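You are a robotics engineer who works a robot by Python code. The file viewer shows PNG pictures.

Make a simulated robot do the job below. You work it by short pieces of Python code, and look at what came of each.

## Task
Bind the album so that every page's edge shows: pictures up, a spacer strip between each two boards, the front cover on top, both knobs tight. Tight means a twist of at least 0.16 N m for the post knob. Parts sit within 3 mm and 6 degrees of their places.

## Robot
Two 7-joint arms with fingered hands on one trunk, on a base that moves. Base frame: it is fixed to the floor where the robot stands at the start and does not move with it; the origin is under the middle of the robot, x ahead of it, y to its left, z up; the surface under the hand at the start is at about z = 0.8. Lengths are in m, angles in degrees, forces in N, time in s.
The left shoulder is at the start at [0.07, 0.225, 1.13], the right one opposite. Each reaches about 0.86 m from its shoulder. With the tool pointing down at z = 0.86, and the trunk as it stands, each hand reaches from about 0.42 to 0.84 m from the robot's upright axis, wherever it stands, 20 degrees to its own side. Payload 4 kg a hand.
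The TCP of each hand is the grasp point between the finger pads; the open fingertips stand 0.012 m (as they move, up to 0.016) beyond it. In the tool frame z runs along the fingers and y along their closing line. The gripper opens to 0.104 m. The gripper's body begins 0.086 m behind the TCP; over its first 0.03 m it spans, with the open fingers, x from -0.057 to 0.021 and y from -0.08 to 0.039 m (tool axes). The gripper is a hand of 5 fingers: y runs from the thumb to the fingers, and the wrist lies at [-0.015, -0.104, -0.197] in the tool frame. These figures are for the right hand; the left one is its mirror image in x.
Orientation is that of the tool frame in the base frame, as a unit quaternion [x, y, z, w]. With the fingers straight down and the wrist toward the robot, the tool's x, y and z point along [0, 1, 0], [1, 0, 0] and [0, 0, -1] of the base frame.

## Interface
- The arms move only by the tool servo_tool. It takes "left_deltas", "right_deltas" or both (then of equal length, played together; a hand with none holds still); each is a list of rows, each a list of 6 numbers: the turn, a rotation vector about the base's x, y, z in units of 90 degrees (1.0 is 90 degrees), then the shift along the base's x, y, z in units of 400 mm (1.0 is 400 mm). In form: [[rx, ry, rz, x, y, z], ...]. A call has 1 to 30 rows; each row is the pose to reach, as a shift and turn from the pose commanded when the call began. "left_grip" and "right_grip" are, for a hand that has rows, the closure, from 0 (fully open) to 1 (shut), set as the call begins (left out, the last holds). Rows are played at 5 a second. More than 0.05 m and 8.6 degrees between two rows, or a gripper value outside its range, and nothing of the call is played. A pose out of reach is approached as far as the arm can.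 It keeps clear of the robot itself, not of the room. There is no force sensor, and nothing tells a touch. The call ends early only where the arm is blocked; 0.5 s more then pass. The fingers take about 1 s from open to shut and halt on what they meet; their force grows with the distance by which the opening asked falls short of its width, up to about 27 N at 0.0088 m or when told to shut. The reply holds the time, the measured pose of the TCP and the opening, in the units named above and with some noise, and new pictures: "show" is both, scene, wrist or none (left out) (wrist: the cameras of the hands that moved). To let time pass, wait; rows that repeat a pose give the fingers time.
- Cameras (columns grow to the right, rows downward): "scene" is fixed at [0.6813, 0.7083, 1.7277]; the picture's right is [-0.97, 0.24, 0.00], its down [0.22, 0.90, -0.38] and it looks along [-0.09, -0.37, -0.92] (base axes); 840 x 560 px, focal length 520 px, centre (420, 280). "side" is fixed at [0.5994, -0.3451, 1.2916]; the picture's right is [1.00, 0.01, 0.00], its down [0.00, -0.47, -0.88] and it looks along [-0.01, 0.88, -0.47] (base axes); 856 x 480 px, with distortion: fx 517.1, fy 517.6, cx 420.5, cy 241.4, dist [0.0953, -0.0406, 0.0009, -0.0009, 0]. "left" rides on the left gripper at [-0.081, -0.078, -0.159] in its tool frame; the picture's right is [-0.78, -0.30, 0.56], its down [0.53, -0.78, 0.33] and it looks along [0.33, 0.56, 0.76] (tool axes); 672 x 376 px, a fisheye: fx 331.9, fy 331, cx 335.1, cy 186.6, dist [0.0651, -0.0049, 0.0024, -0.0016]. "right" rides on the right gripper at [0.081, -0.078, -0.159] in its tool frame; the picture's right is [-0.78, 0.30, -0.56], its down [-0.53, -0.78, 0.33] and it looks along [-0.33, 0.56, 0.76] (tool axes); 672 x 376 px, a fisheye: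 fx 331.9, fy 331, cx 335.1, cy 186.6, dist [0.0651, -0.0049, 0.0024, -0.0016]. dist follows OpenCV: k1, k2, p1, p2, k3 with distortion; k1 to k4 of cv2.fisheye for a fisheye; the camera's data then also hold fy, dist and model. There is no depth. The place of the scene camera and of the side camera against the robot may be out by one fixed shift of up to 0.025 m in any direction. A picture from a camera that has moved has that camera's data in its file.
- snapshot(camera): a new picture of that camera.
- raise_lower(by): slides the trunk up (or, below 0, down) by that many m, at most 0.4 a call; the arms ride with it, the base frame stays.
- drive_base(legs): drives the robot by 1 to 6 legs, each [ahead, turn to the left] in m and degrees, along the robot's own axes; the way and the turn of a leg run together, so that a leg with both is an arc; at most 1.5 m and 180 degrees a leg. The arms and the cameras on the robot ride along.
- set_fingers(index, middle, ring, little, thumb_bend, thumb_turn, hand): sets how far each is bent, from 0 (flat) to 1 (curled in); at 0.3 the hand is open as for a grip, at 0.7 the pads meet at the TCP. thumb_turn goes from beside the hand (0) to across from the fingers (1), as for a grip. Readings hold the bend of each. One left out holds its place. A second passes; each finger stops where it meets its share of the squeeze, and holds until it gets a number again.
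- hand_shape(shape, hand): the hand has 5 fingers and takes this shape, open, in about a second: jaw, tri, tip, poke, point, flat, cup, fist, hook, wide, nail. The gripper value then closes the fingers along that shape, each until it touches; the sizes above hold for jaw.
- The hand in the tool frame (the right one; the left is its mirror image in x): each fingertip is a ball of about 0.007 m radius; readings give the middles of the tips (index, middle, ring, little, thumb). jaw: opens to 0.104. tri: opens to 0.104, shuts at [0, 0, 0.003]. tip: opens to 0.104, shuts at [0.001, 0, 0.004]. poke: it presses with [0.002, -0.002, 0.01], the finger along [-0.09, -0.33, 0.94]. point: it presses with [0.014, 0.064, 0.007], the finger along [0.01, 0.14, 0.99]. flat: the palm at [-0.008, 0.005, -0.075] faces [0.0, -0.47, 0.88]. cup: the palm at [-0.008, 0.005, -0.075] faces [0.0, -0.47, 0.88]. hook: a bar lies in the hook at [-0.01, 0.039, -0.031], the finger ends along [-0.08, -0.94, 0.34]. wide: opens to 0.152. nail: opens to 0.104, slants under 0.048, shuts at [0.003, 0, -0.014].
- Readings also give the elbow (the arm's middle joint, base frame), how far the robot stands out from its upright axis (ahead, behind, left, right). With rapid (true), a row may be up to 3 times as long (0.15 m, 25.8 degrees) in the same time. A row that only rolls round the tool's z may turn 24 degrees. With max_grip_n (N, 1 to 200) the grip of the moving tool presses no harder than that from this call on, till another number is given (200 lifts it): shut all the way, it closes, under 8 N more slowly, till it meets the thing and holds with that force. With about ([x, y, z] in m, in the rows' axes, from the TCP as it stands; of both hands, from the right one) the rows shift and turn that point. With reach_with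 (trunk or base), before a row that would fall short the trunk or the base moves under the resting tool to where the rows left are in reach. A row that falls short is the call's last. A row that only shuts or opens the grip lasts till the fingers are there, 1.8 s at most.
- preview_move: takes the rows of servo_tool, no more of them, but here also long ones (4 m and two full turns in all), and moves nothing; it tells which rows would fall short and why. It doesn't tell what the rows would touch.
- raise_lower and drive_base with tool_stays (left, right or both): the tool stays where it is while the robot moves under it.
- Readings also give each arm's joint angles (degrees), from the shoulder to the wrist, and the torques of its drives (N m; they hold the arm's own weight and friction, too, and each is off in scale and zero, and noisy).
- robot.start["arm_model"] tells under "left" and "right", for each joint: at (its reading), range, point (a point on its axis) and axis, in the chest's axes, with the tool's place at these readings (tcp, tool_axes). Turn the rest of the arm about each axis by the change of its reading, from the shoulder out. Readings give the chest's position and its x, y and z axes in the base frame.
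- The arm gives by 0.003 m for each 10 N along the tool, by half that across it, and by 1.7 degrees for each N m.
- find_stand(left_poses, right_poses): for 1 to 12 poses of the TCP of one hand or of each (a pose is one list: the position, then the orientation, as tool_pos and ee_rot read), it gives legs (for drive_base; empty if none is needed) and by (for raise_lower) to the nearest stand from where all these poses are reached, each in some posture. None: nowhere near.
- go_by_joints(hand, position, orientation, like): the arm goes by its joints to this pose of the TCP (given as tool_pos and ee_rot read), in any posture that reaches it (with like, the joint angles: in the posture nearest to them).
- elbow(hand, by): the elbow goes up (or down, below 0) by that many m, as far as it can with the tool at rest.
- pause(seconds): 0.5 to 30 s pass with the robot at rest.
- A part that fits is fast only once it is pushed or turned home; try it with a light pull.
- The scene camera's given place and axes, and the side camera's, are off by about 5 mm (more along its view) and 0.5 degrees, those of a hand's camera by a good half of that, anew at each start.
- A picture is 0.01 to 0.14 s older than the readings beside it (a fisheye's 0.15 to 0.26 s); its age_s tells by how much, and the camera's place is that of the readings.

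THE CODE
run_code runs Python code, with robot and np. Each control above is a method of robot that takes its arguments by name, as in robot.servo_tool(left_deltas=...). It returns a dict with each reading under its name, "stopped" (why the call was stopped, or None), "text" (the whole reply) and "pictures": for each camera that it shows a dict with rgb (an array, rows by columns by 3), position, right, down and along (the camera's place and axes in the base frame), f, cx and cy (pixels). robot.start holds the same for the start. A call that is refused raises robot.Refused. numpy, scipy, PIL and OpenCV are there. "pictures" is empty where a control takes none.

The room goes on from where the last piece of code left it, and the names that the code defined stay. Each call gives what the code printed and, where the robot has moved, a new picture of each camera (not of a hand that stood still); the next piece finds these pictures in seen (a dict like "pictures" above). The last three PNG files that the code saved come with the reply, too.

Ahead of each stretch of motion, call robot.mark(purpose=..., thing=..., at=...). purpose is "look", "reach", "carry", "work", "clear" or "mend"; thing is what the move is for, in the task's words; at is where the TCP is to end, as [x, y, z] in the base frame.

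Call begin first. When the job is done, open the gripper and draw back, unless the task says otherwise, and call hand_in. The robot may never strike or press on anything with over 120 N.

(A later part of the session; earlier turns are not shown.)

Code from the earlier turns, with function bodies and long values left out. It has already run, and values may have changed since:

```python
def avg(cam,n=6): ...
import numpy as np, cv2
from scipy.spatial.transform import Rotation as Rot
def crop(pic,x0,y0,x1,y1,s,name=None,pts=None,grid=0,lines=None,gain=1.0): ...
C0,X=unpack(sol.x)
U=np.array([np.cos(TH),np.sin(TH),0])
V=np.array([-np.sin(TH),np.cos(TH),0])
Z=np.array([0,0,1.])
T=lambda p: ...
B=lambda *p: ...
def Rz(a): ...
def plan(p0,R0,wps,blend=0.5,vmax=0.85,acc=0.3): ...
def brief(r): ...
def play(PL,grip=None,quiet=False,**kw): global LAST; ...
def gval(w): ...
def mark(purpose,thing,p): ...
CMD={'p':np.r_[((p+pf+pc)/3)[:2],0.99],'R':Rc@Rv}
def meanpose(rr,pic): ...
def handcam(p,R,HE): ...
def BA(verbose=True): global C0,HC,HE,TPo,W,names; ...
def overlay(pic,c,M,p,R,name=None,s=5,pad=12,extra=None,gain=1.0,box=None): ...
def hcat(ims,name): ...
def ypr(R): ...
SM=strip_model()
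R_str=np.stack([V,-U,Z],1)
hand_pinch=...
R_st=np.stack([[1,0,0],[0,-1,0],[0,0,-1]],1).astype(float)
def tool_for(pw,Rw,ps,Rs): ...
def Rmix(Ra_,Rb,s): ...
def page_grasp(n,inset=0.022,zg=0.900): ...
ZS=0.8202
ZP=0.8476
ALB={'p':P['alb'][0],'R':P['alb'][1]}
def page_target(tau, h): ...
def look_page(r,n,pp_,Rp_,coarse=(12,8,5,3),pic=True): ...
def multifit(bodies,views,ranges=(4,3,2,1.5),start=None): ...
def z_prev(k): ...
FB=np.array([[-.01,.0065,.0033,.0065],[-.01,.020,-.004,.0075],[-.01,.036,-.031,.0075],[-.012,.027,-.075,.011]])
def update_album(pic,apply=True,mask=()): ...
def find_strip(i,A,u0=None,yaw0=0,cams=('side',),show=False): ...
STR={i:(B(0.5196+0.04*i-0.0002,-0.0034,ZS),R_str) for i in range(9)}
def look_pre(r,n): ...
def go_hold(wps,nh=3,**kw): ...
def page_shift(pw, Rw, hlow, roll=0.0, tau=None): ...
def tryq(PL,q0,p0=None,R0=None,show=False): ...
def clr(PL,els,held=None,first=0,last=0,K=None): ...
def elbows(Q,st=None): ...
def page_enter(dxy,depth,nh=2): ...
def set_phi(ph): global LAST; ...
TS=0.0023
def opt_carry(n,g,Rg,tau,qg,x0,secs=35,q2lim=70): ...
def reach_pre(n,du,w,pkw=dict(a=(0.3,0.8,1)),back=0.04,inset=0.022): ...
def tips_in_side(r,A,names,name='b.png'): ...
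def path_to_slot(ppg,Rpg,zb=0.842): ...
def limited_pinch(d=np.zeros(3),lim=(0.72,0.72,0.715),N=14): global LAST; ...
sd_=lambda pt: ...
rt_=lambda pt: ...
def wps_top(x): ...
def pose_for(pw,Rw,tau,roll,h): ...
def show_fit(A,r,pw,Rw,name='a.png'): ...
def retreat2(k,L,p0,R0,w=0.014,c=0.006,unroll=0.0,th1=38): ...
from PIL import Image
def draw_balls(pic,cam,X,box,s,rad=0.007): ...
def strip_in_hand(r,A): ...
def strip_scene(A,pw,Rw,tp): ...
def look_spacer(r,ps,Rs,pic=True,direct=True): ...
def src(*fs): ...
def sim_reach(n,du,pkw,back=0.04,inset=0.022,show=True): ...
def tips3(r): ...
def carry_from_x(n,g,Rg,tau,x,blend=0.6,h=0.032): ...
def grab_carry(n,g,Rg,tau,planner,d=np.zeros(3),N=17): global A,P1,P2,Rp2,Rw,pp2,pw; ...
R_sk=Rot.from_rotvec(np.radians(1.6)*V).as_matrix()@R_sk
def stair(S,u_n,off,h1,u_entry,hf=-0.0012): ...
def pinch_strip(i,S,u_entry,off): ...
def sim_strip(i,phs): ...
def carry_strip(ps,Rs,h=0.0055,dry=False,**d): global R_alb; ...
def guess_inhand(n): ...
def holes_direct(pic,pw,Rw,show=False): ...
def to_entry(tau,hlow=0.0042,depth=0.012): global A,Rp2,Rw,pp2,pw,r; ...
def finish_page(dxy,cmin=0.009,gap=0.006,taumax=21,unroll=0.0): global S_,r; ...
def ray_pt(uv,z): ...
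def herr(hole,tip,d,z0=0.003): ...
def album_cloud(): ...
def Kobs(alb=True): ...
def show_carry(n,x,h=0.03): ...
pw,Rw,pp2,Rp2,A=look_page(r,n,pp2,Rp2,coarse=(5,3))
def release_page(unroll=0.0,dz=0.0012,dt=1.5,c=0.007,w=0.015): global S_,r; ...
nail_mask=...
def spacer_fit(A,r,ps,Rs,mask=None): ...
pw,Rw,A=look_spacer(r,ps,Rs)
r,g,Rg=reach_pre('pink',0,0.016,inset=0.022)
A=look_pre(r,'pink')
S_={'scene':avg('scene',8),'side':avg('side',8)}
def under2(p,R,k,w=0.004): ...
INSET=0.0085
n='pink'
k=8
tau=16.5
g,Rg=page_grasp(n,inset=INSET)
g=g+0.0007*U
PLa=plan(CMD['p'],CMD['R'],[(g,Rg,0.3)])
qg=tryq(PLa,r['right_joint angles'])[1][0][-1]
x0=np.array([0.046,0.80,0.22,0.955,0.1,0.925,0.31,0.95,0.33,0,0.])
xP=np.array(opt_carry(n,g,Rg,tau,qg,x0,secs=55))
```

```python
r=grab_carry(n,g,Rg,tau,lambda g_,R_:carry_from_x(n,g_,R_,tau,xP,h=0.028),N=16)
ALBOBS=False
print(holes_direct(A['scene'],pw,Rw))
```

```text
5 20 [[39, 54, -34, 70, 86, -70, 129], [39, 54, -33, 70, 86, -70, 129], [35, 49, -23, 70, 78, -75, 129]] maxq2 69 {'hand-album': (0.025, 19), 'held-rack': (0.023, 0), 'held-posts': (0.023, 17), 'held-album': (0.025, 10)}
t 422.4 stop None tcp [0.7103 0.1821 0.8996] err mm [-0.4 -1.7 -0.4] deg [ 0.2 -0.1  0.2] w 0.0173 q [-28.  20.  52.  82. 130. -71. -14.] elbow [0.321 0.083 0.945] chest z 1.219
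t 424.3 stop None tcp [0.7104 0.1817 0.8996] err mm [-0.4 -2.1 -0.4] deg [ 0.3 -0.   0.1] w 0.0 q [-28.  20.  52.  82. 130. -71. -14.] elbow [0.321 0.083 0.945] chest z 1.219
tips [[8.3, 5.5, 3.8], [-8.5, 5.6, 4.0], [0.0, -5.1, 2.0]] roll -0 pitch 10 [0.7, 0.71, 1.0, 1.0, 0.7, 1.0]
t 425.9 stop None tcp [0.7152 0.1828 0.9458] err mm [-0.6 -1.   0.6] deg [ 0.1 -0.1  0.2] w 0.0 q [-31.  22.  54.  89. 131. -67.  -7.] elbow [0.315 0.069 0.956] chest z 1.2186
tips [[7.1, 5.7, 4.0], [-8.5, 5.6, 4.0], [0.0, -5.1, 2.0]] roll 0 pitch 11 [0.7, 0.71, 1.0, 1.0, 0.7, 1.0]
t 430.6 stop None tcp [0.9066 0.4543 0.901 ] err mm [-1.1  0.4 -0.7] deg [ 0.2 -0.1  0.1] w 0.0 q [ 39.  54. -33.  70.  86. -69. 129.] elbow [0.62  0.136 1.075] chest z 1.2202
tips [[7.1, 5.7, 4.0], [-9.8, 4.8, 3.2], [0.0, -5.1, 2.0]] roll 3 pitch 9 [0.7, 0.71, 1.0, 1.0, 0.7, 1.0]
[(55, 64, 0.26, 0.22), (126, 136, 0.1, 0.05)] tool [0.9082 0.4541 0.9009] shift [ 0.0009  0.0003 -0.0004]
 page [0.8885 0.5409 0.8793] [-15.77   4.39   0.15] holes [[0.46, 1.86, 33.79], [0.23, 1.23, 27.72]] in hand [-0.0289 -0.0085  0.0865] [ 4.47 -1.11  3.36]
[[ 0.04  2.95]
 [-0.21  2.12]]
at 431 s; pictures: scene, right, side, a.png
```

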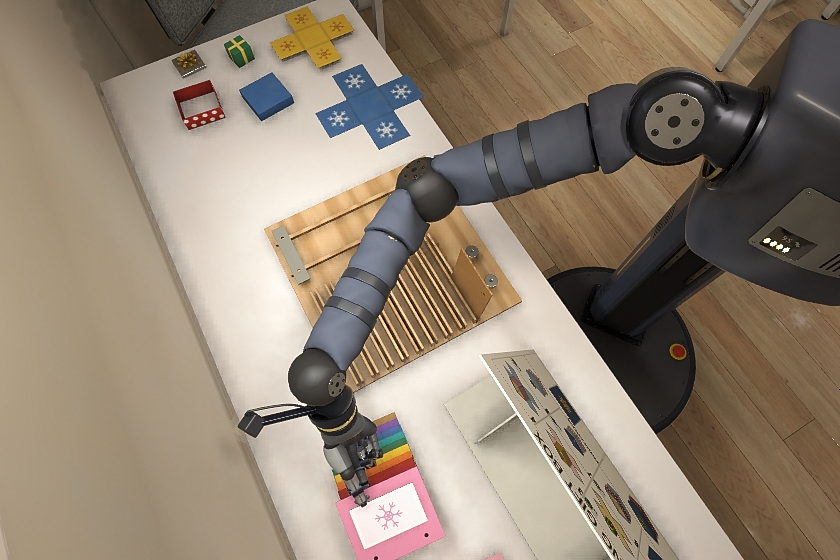

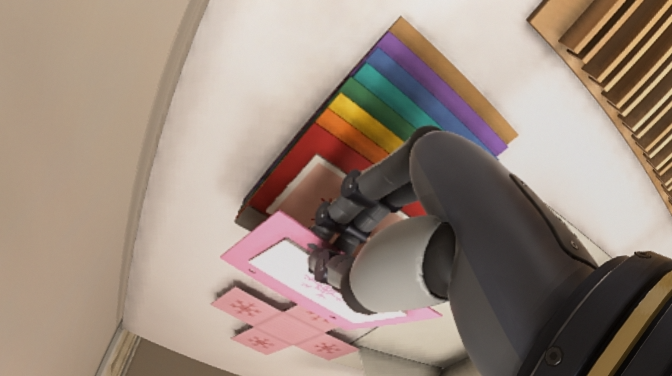

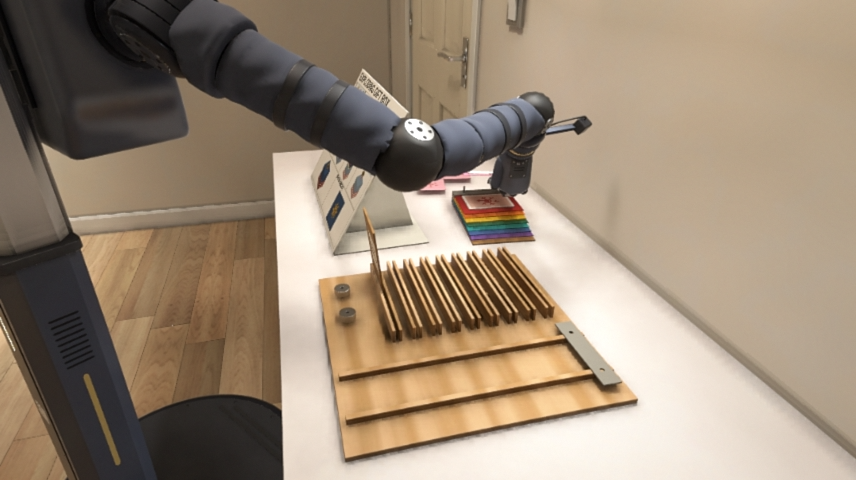

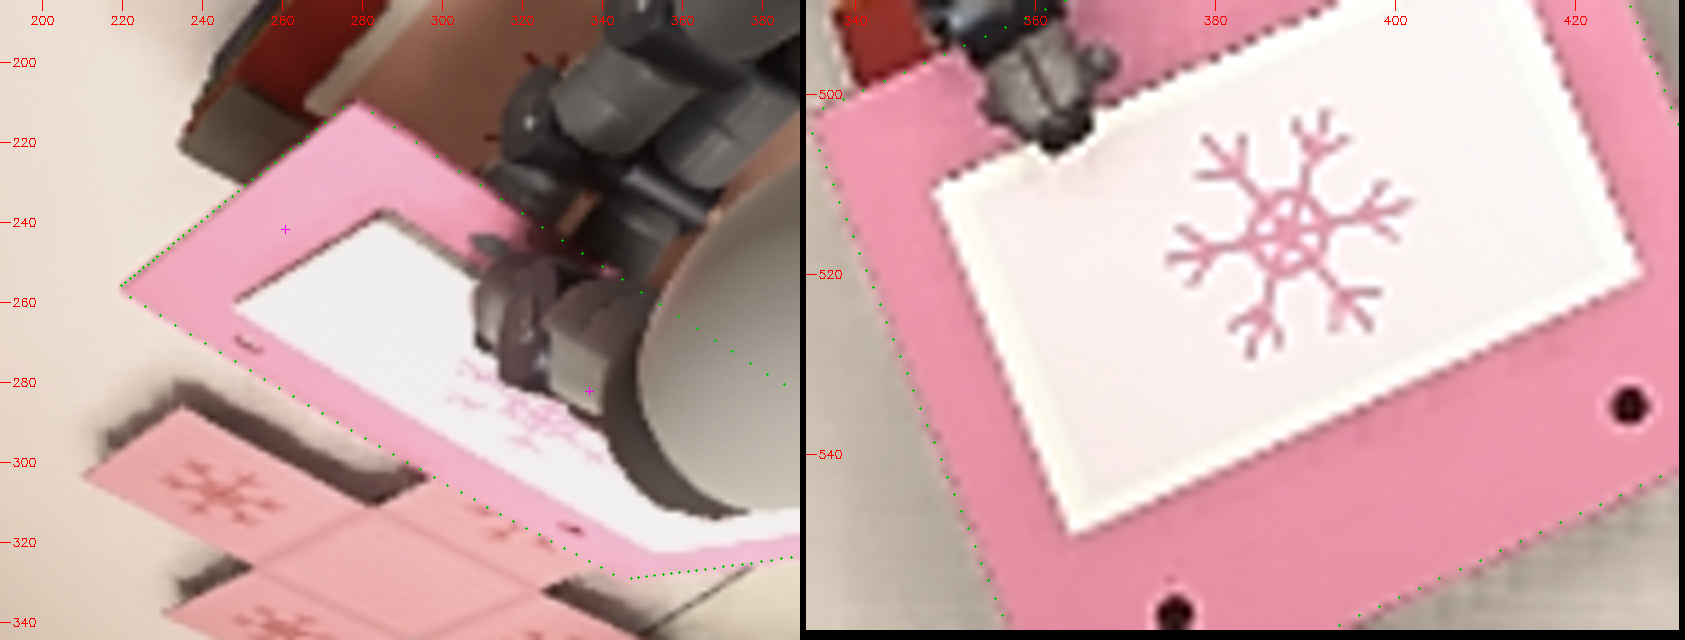

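```python
def to_entry(tau,hlow=0.004,depth=0.011):
    global r,pw,Rw,pp2,Rp2,A
    p1,R1=page_shift(pw,Rw,hlow,roll=1.0,tau=tau)
    print('under at entry',under2(p1,R1,k).min(),'deeper',under2(p1-depth*Z,R1,k).min())
    PL=plan(CMD['p'],CMD['R'],[(p1,R1,0.3)]); PL2=PL+[(p1-depth*Z,R1)]; o=tryq(PL2,r['right_joint angles'])[1][0]; print(np.round(o[-1]),{k_:v for k_,v in clr(PL2,elbows(o),None,0,0,Kobs()).items() if v[0]<0.05})
    assert under2(p1-depth*Z,R1,k).min()>0.004
    mark('carry',n+' page' if n!='cover' else 'front cover',p1)
    r=go_hold([(p1,R1,0.3)],3); tips3(r)
    pw,Rw,pp2,Rp2,A=look_page(r,n,pp2,Rp2,coarse=(5,3)); print(holes_direct(A['scene'],pw,Rw))
pw=pw+ALB['R']@np.array([-0.0002,0.0006,0])
to_entry(16.5)
```

```text
under at entry 0.018175227367792774 deeper 0.007269159261022291
[ 36.  53. -34.  70.  83. -63. 127.] {}
t 431.9 stop None tcp [0.9051 0.4539 0.877 ] err mm [-1.1  1.5 -1.2] deg [-0.1  0.1  0.1] w 0.0 q [ 36.  54. -34.  72.  83. -64. 128.] elbow [0.609 0.131 1.065] chest z 1.2202
tips [[7.1, 5.7, 4.0], [-9.8, 4.8, 3.2], [0.0, -5.1, 2.0]] roll 3 pitch 9 [0.7, 0.71, 1.0, 1.0, 0.7, 1.0]
[(60, 65, 0.14, 0.03), (145, 147, 0.08, 0.04)] tool [0.9069 0.4517 0.8772] shift [ 0.0011 -0.0006 -0.0004]
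 page [0.888  0.5373 0.8524] [-16.61   0.2    0.05] holes [[0.25, -2.1, 4.0], [0.25, -2.07, 3.71]] in hand [-0.029  -0.0087  0.086 ] [ 4.72 -1.1   3.4 ]
[[ 0.07 -0.83]
 [-0.09 -0.94]]
at 432 s; pictures: scene, right, side, a.png
```

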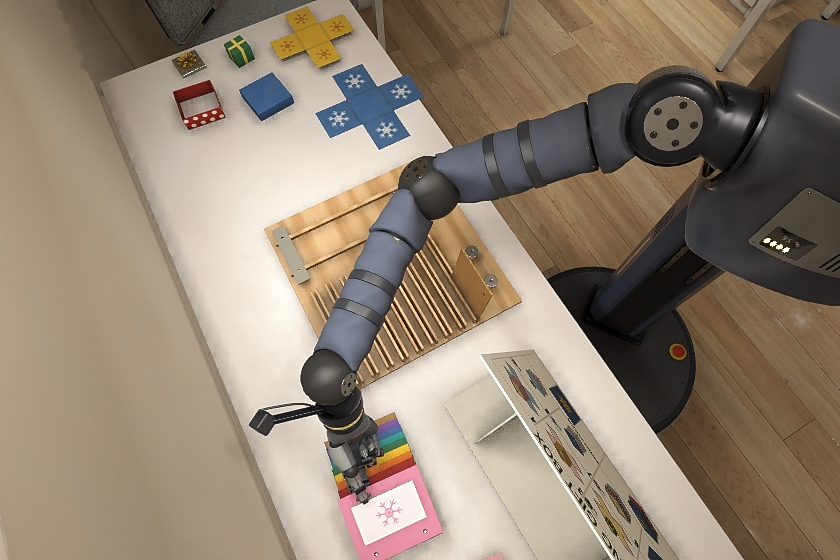

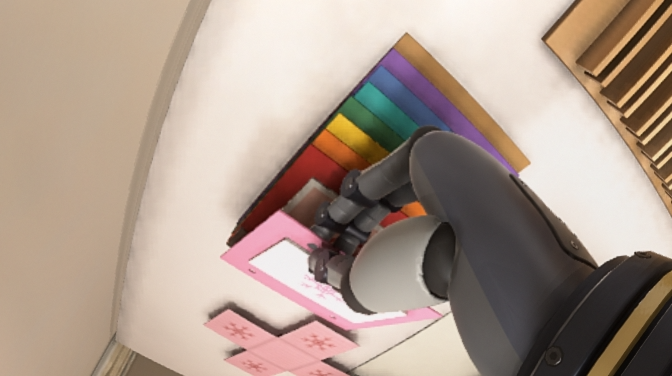

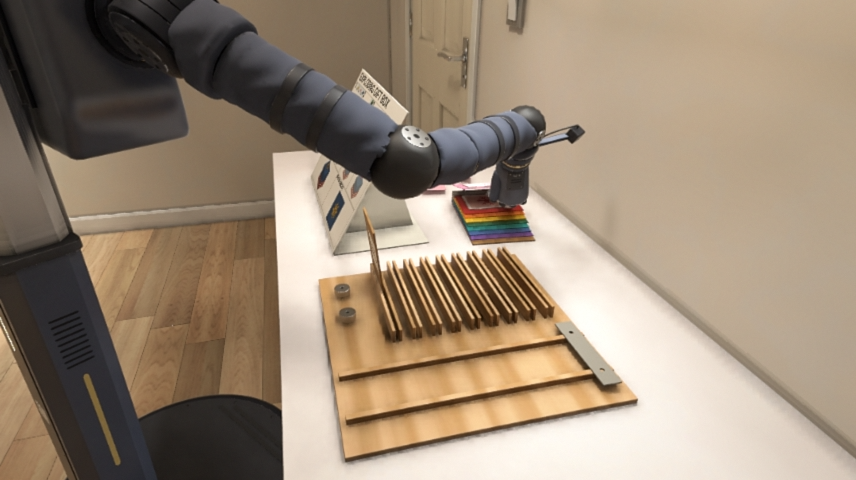

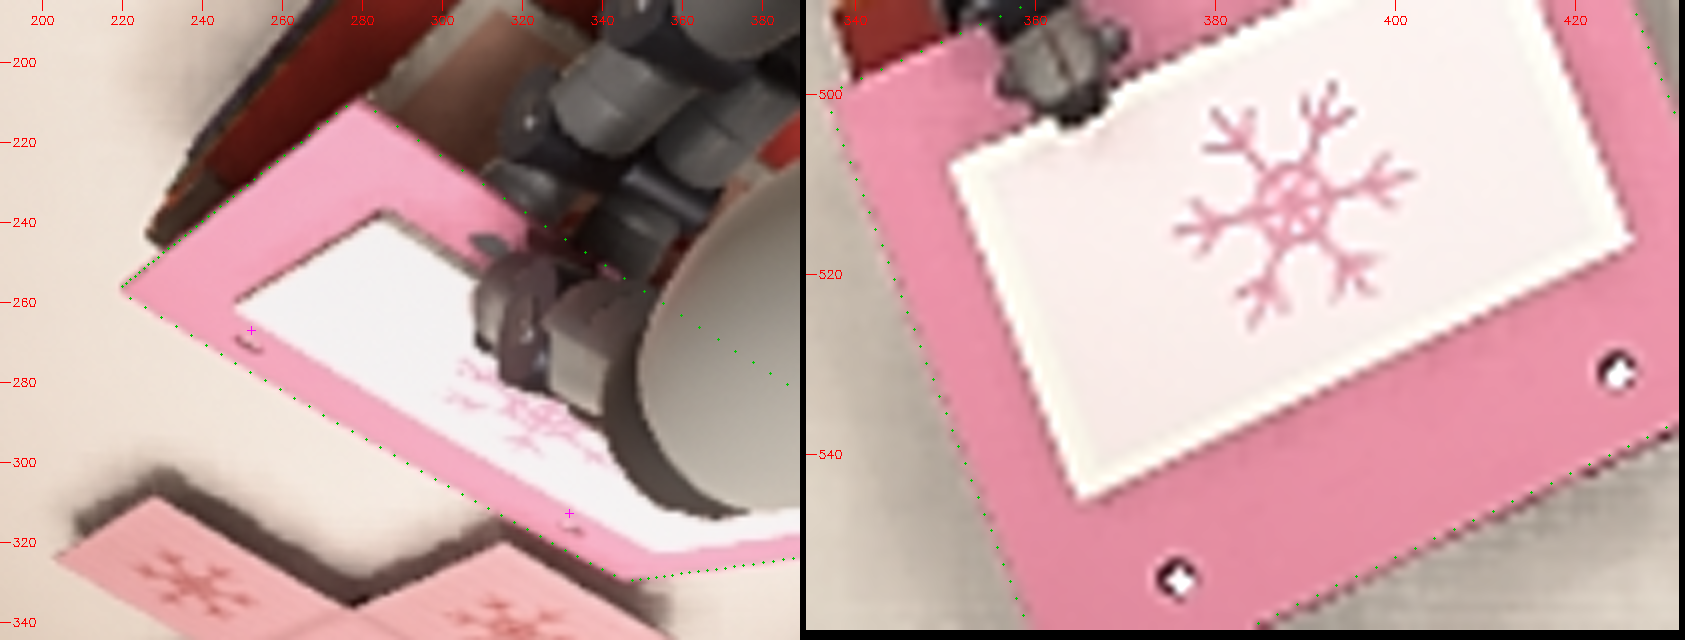

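```python
r=page_enter((0.0,0.95),0.0105); tips3(r)
pw,Rw,pp2,Rp2,A=look_page(r,n,pp2,Rp2,coarse=(5,3)); print(holes_direct(A['scene'],pw,Rw))
```

```text
t 433.8 stop None tcp [0.9064 0.4534 0.8668] err mm [ 0.1  0.1 -0.9] deg [-0.3  0.1  0.1] w 0.0 q [ 36.  53. -34.  70.  83. -64. 127.] elbow [0.611 0.135 1.063] chest z 1.2202
tips [[8.7, 5.1, 4.2], [-9.8, 4.8, 3.2], [0.0, -5.1, 2.0]] roll 1 pitch 10 [0.7, 0.71, 1.0, 1.0, 0.7, 1.0]
[(62, 65, 0.15, 0.15), (142, 147, 0.09, 0.04)] tool [0.9071 0.4527 0.8653] shift [ 0.001  -0.0004 -0.001 ]
 page [0.8877 0.5389 0.8398] [-16.6   -0.07   0.15] holes [[-0.2, -0.67, -8.79], [-0.2, -0.45, -8.73]] in hand [-0.0296 -0.0083  0.0867] [ 4.76 -1.16  3.08]
[[-0.13  0.55]
 [ 0.24  0.63]]
at 434 s; pictures: scene, right, side, a.png
```

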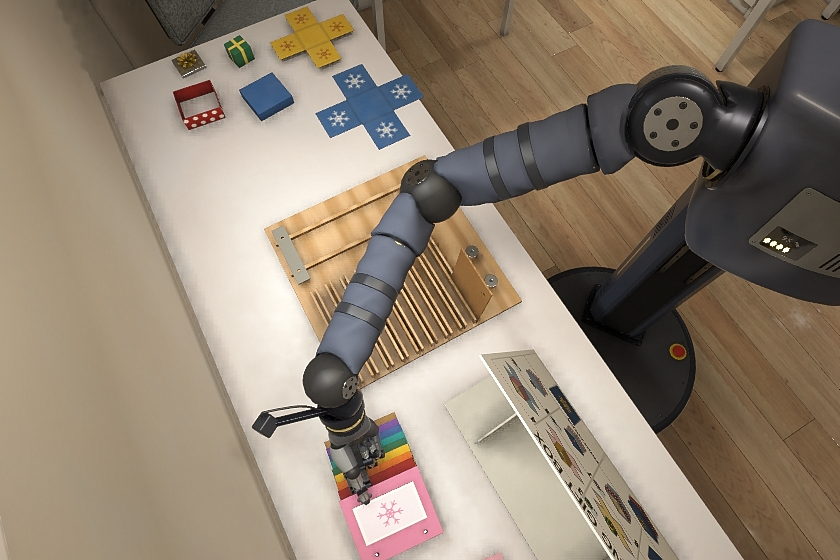

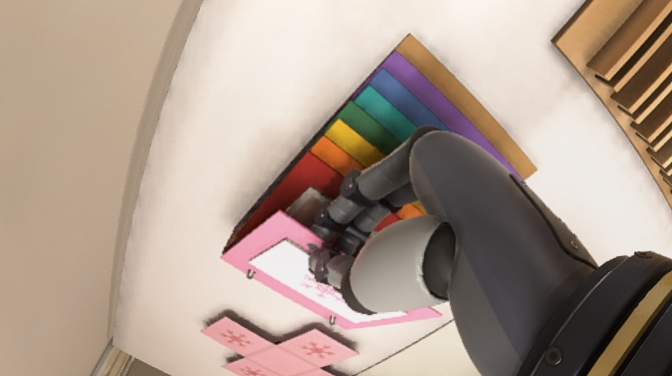

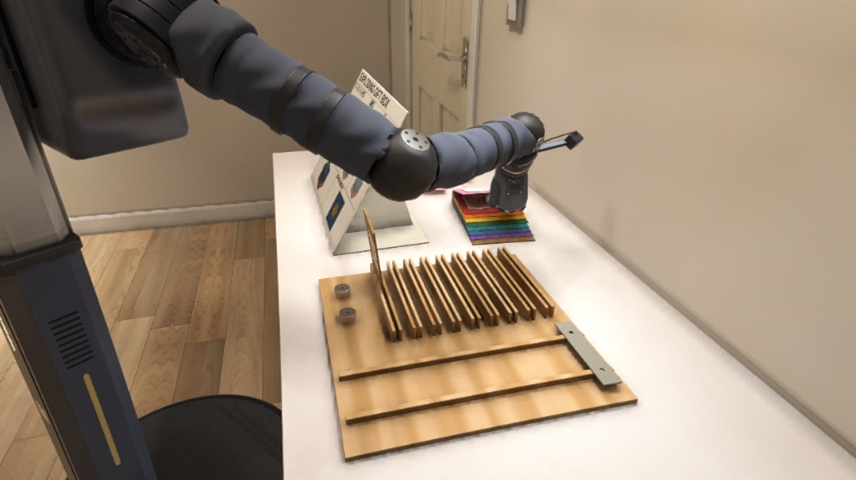

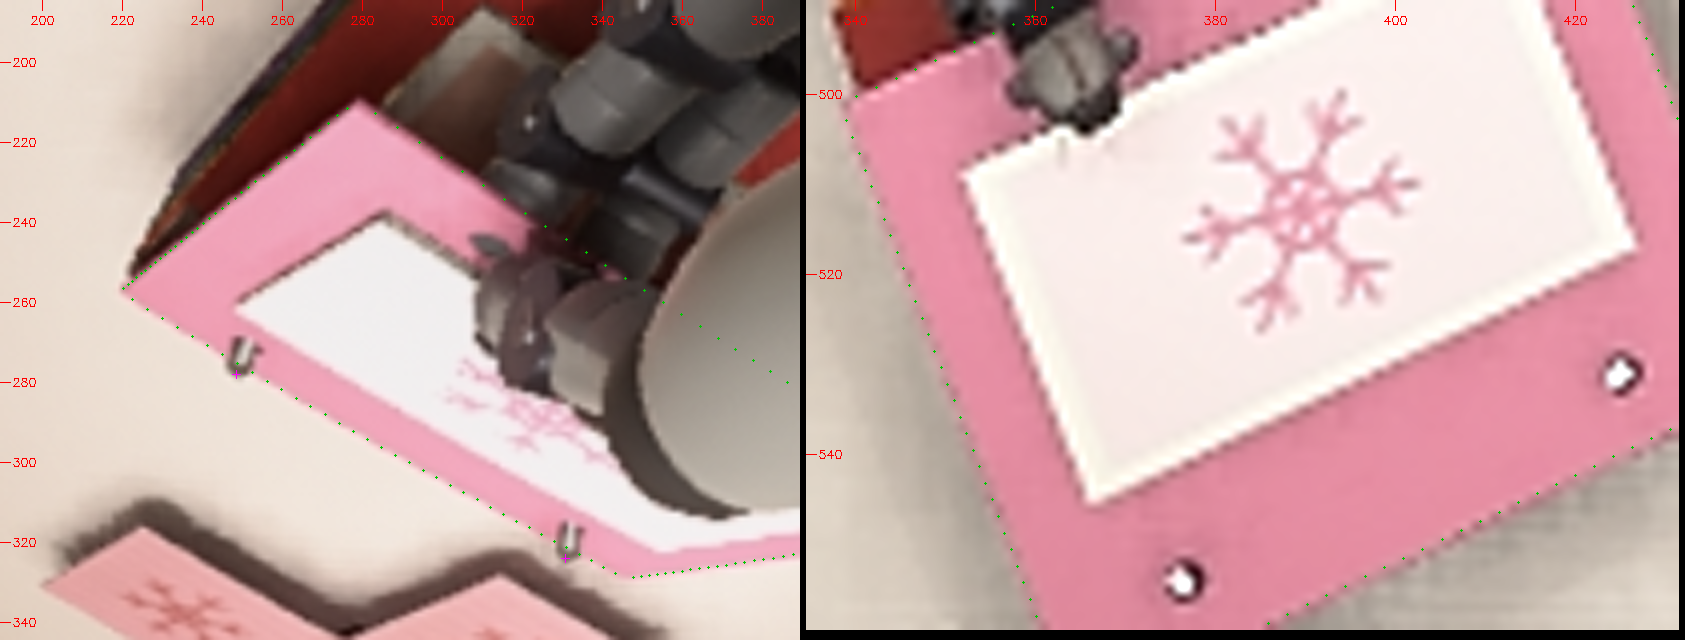

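```python
release_page(w=0.014,dz=0.001,dt=1.2)
STR[8]=find_strip(8,{'side':S_['side']})
sim_strip(8,(45,40,35))
```

```text
under when open [0.0143 0.0063 0.0111 0.0491]
9 [ 52.  53. -45.  73.  67. -88. 140.] minq6 -88 maxq2 53 {} [[0.906, 0.452, 0.869], [0.906, 0.449, 0.868], [0.906, 0.446, 0.867], [0.905, 0.443, 0.866], [0.905, 0.439, 0.861], [0.904, 0.434, 0.861], [0.904, 0.426, 0.911]]
t 435.9 stop None tcp [0.9035 0.4251 0.9105] err mm [-0.  -1.3 -0.2] deg [-0.2  0.  -0.1] w 0.0148 q [ 52.  53. -45.  73.  68. -88. 140.] elbow [0.643 0.158 1.103] chest z 1.2202
67.0
strip 8 [ 0.8396 -0.0034  0.8202] -0.2 [(121, 128, 0.14, 0.33)]
45 [  42.   42.  -20.   74.   50. -100.  134.] [-42.  54.  44.  83.  61. -46.   5.] maxq2 [78, 78, 77] minq6 -100 {}
40 [  41.   39.  -15.   74.   45. -102.  132.] [-38.  52.  45.  83.  59. -49.   3.] maxq2 [72, 72, 71] minq6 -102 {}
35 [  40.   37.  -10.   74.   41. -104.  129.] [-35.  50.  46.  83.  57. -51.   1.] maxq2 [68, 68, 67] minq6 -104 {}
at 436 s; pictures: scene, right, side, a.png
```

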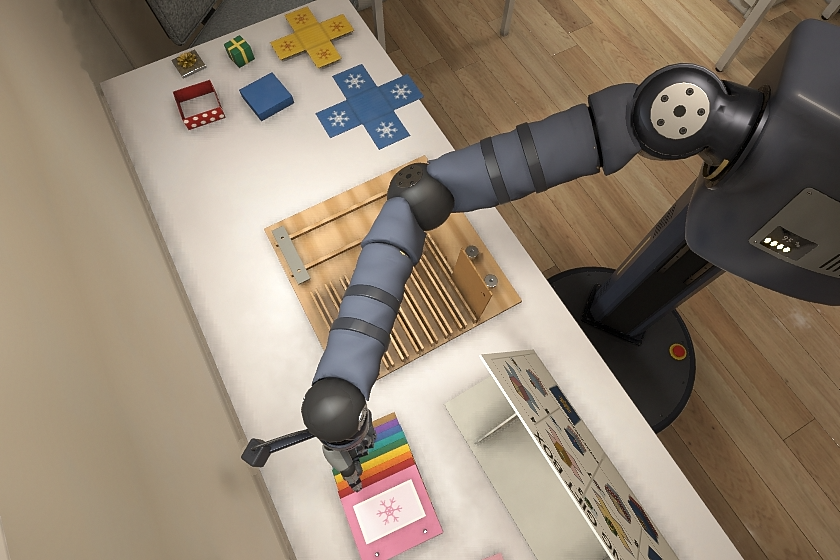

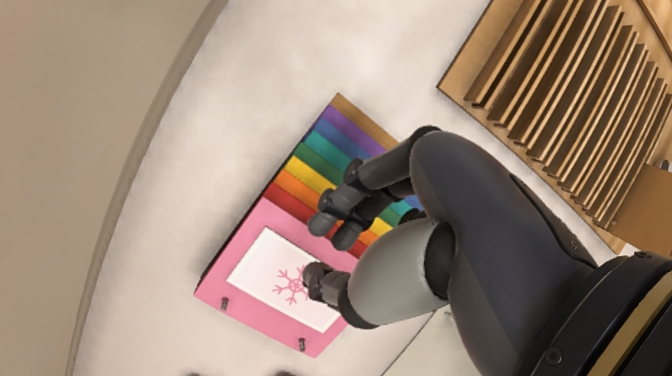

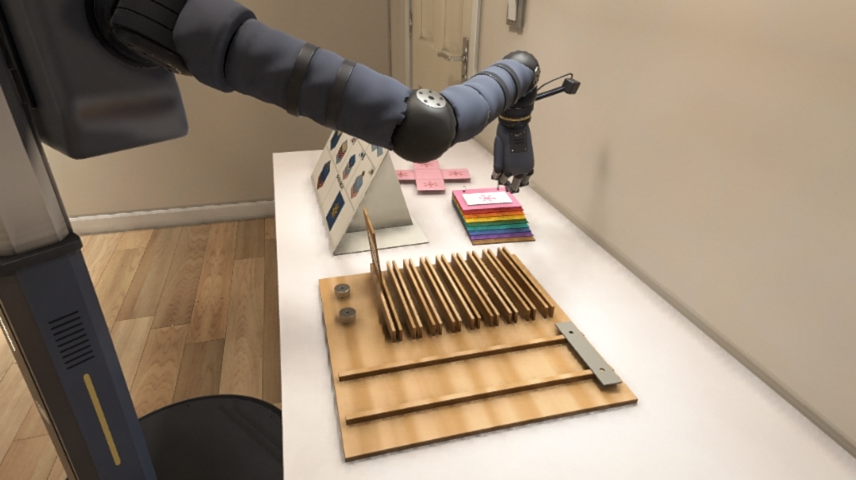

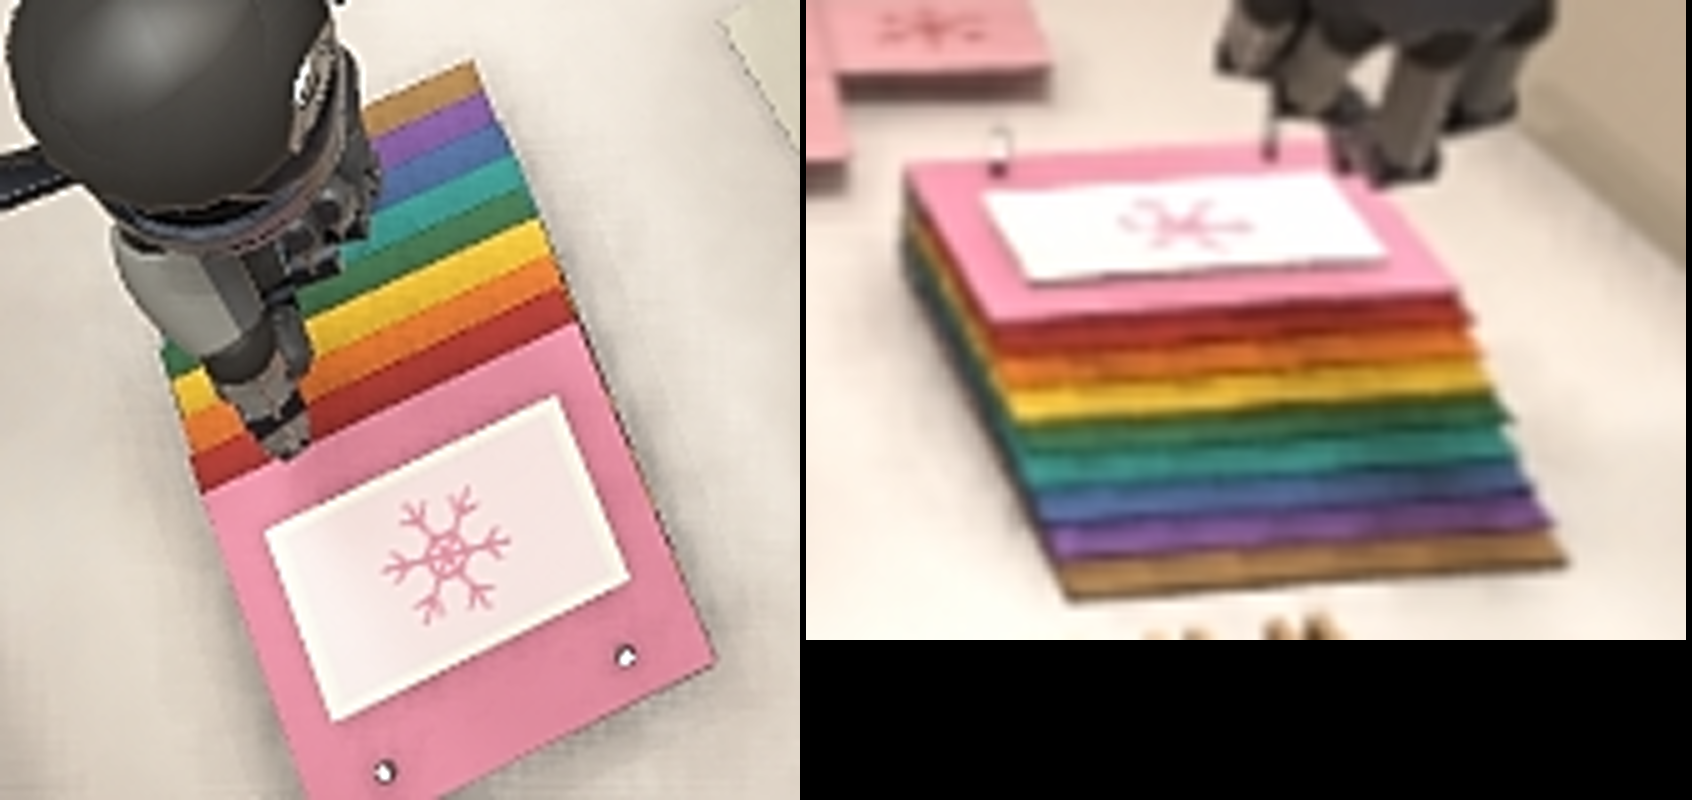

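```python
S=STR[8]; yaw=ypr(S[1]@R_str.T)[2]; Rk=Rz(yaw)@R_sk
gS=S[0]-Rk@np.array([0.0028,-0.001,-0.0113]); print(T(gS))
mark('reach','spacer strip',gS)
set_phi(39)
r=robot.hand_shape(shape='nail',hand='right'); LAST=r; brief(r)
p0_,R0_=CMD['p'].copy(),CMD['R'].copy(); g1=gS+0.012*Z
wp=[(B(0.915,0.20,0.905),Rmix(R0_,Rk,0.25)),(B(0.90,0.05,0.90),Rmix(R0_,Rk,0.6)),(B(0.865,-0.005,0.875),Rk),(g1+0.02*Z,Rk),(g1,Rk,0.25)]
PL=plan(CMD['p'],CMD['R'],wp,blend=0.6); rs_=tryq(PL,LAST['right_joint angles']); o=rs_[1][0]; c=clr(PL,elbows(o),None,0,5,Kobs())
print(len(PL),[np.round(x[0][-1]).astype(int).tolist() for x in rs_],'maxq2',round(o[:,1].max()),{k_:v for k_,v in c.items() if v[0]<0.04})
assert all(x[0][:,1].max()<80 for x in rs_) and min(v[0] for v in c.values())>0.012
r=play(PL+[PL[-1]]*3,grip=gval(0.036),max_grip_n=200); print([r['right_fingertips'][j] for j in (0,4)])
A={c:avg(c,6) for c in ['scene','side','right']}; tp=meanpose(r,A['right'])
nail_mask2=[[(335,225),(335,190),(370,130),(672,120),(672,376),(290,376),(290,300),(308,295),(306,268),(345,266),(358,250),(355,225)]]
P,info=multifit({'tool':(*tp,[.0012]*3+[.12]*3),'s':(*S,None)},[(A['right']['rgbf'],'tool',SM,'s',nail_mask2,0.4)],ranges=(5,3,2,1.5))
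off=P['tool'][0]-CMD['p']; print(info,'tool',T(P['tool'][0]),'reading',T(tp[0]),'off',np.round(T(off)*1000,1),ypr(P['tool'][1]@CMD['R'].T),'strip in tool',P['tool'][1].T@(S[0]-P['tool'][0]))
hc=handcam(*P['tool'],HE); Xb=P['tool'][0]+np.array(r['right_fingertips'])[[0,4]]@P['tool'][1].T
hcat([overlay(A['right'],hc,SM,*S,s=4,box=(190,140,400,340)),draw_balls(A['side'],C0['side'],Xb,(540,300,640,400),8)],'a.png')
update_album(A['scene']); ALB['p']+=0.00015*V
```

```text
[ 0.8407 -0.0062  0.8089]
1 rows, joint margin 12 {}
t 437.1 stop None tcp [0.9033 0.4252 0.91  ] err mm [-0.2 -1.2 -0.7] deg [-0.   0.1 -0.1] w 0.0148 q [  41.   40.  -15.   73.   46. -102.  131.] elbow [0.625 0.202 1.038] chest z 1.2189
by -0.069 phi 40.0
t 438.0 stop None tcp [0.9035 0.4249 0.9103] err mm [ 0.  -1.5 -0.4] deg [-0.   0.1 -0.1] w 0.0961 q [  41.   40.  -15.   74.   46. -102.  131.] elbow [0.622 0.204 1.042] chest z 1.2189
20 [[-37, 54, 42, 78, 61, -46, 2], [-37, 53, 42, 78, 61, -46, 2], [-33, 51, 44, 78, 58, -50, -1]] maxq2 73 {}
t 442.9 stop None tcp [ 0.8406 -0.0061  0.8224] err mm [-0.1  0.1  1.5] deg [-0.1  0.  -0.3] w 0.0359 q [-36.  52.  43.  79.  59. -47.   3.] elbow [ 0.43  -0.013  1.058] chest z 1.219
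[[0.002, 0.0256, -0.0141], [0.0017, -0.0258, -0.0148]]
[(70, 70, 0.13, 0.2)] tool [ 0.841  -0.0056  0.8215] reading [ 0.8404 -0.0068  0.8218] off [0.4 0.7 0.6] [-0.06  0.05 -0.24] strip in tool [ 0.0021 -0.0015  0.0013]
blobs [0.8879 0.5393 0.8476] -5.93 gap 0.08 | with edge [0.8879 0.539  0.8028] -5.94 [(46, 46, 0.08, 0.25)]
at 443 s; pictures: scene, right, side, a.png
```

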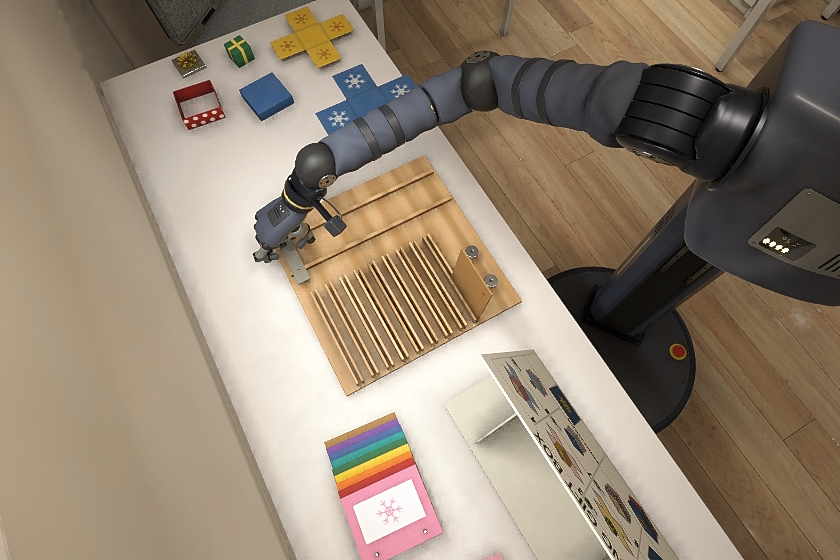

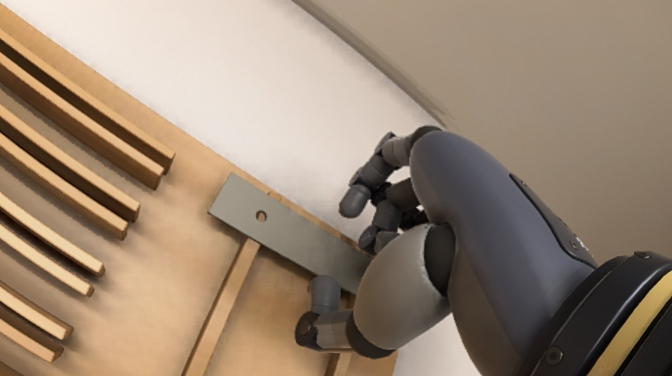

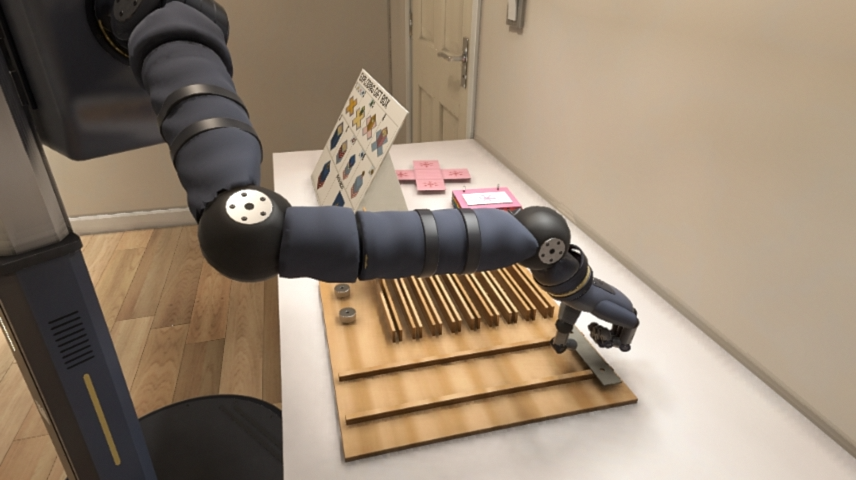

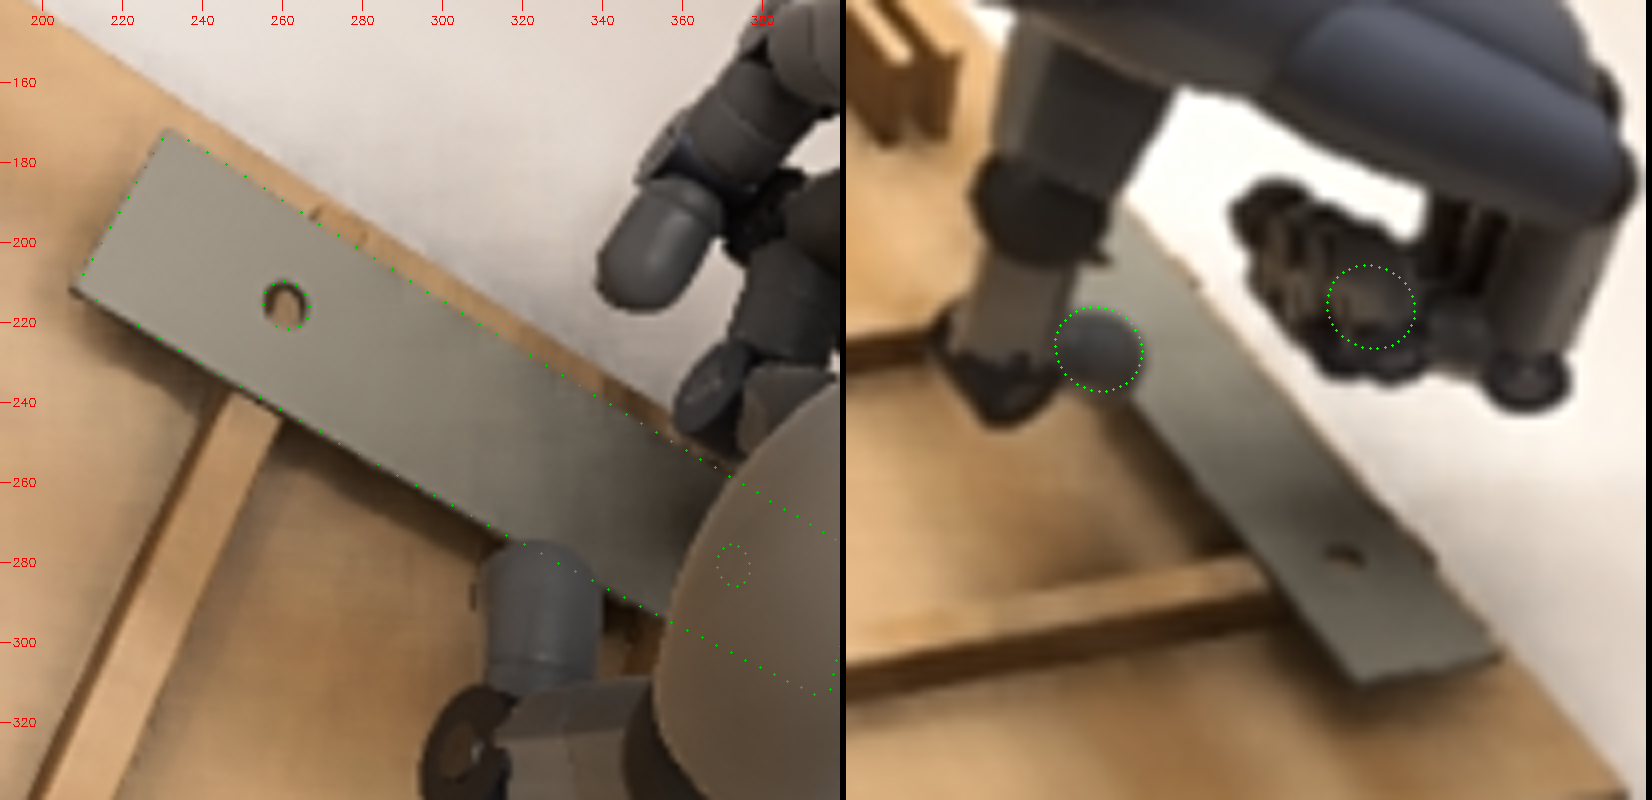

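```python
p0=CMD['p'].copy(); p4=p0+Rk@np.array([-0.0007,-0.0005,0.0125])
r=play([(p0+(p4-p0)*s,Rk) for s in (0.35,0.65,0.87,1.0)])
r=play([(p4,Rk)]*3,grip=1.0,max_grip_n=5); print([r['right_fingertips'][j] for j in (0,4)],r['right_bend'])
A={c:avg(c,5) for c in ['side','right']}; tp=meanpose(r,A['right']); print(T(tp[0]))
def inhand_nail(A,ps,Rs):
    P,info=multifit({'tool':(np.zeros(3),np.eye(3),None),'part':(ps,Rs,[.002,.001,.0005,1.5,1.5,3])},[(A['right']['rgbf'],'tool',SM,'part',nail_mask,0.5)],ranges=(6,4,3,2,1.5))
    print('in hand',P['part'][0],np.round(np.degrees(Rot.from_matrix(P['part'][1]@R_st.T).as_rotvec()),2),info); return (*P['part'],info)
ps,Rs,info=inhand_nail(A,np.array([0.0028,-0.001,T(tp[0])[2]-ZS]),Rk.T@S[1])
hcat([crop(A['right'],190,140,400,340,4),crop(A['side'],540,300,640,400,8)],'a.png')
t=np.array(r['right_fingertips']); gap=t[0,1]-t[4,1]; print('gap',gap)
if gap>0.034 and info[0][0]>45:
    mark('carry','spacer strip',np.r_[ALB['p'][:2],0.843])
    r=play([(p4+0.008*j*Z,Rk) for j in (1,2,3)]+[(p4+0.024*Z,Rk)]); print([r['right_fingertips'][j] for j in (0,4)],r['right_bend'])
    A={c:avg(c,5) for c in ['side','right']}; ps,Rs,info=inhand_nail(A,ps,Rs)
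    hcat([crop(A['right'],190,140,400,340,4),crop(A['side'],540,300,640,400,8)],'b.png')
```

```text
t 444.2 stop None tcp [ 0.8384 -0.0079  0.8087] err mm [-1.8 -1.   0.3] deg [ 0.1  0.1 -0.3] w 0.0359 q [-36.  52.  41.  78.  59. -46.   2.] elbow [ 0.428 -0.008  1.054] chest z 1.219
t 446.1 stop None tcp [ 0.84   -0.0072  0.8103] err mm [-0.2 -0.3  1.9] deg [ 0.  -0.  -0.3] w 0.0187 q [-36.  52.  41.  78.  59. -46.   2.] elbow [ 0.428 -0.011  1.055] chest z 1.219
[[0.0029, 0.016, -0.0128], [0.0018, -0.0194, -0.0146]] [0.72, 0.99, 1.0, 1.0, 0.5, 1.0]
[ 0.8398 -0.0073  0.8103]
in hand [ 0.0038 -0.0011 -0.0099] [-0.12  0.16 -0.63] [(62, 63, 0.14, 0.12)]
gap 0.0354
t 447.4 stop None tcp [ 0.8403 -0.0063  0.833 ] err mm [0.  0.7 0.6] deg [ 0.  -0.  -0.3] w 0.0185 q [-38.  53.  44.  81.  60. -48.   4.] elbow [ 0.425 -0.017  1.059] chest z 1.2191
[[0.0029, 0.016, -0.0128], [0.0018, -0.0194, -0.0146]] [0.72, 1.0, 1.0, 1.0, 0.5, 1.0]
in hand [ 0.0037 -0.0013 -0.0097] [-2.09  1.98  0.3 ] [(58, 62, 0.11, 0.12)]
at 447 s; pictures: scene, right, side, a.png, b.png
```

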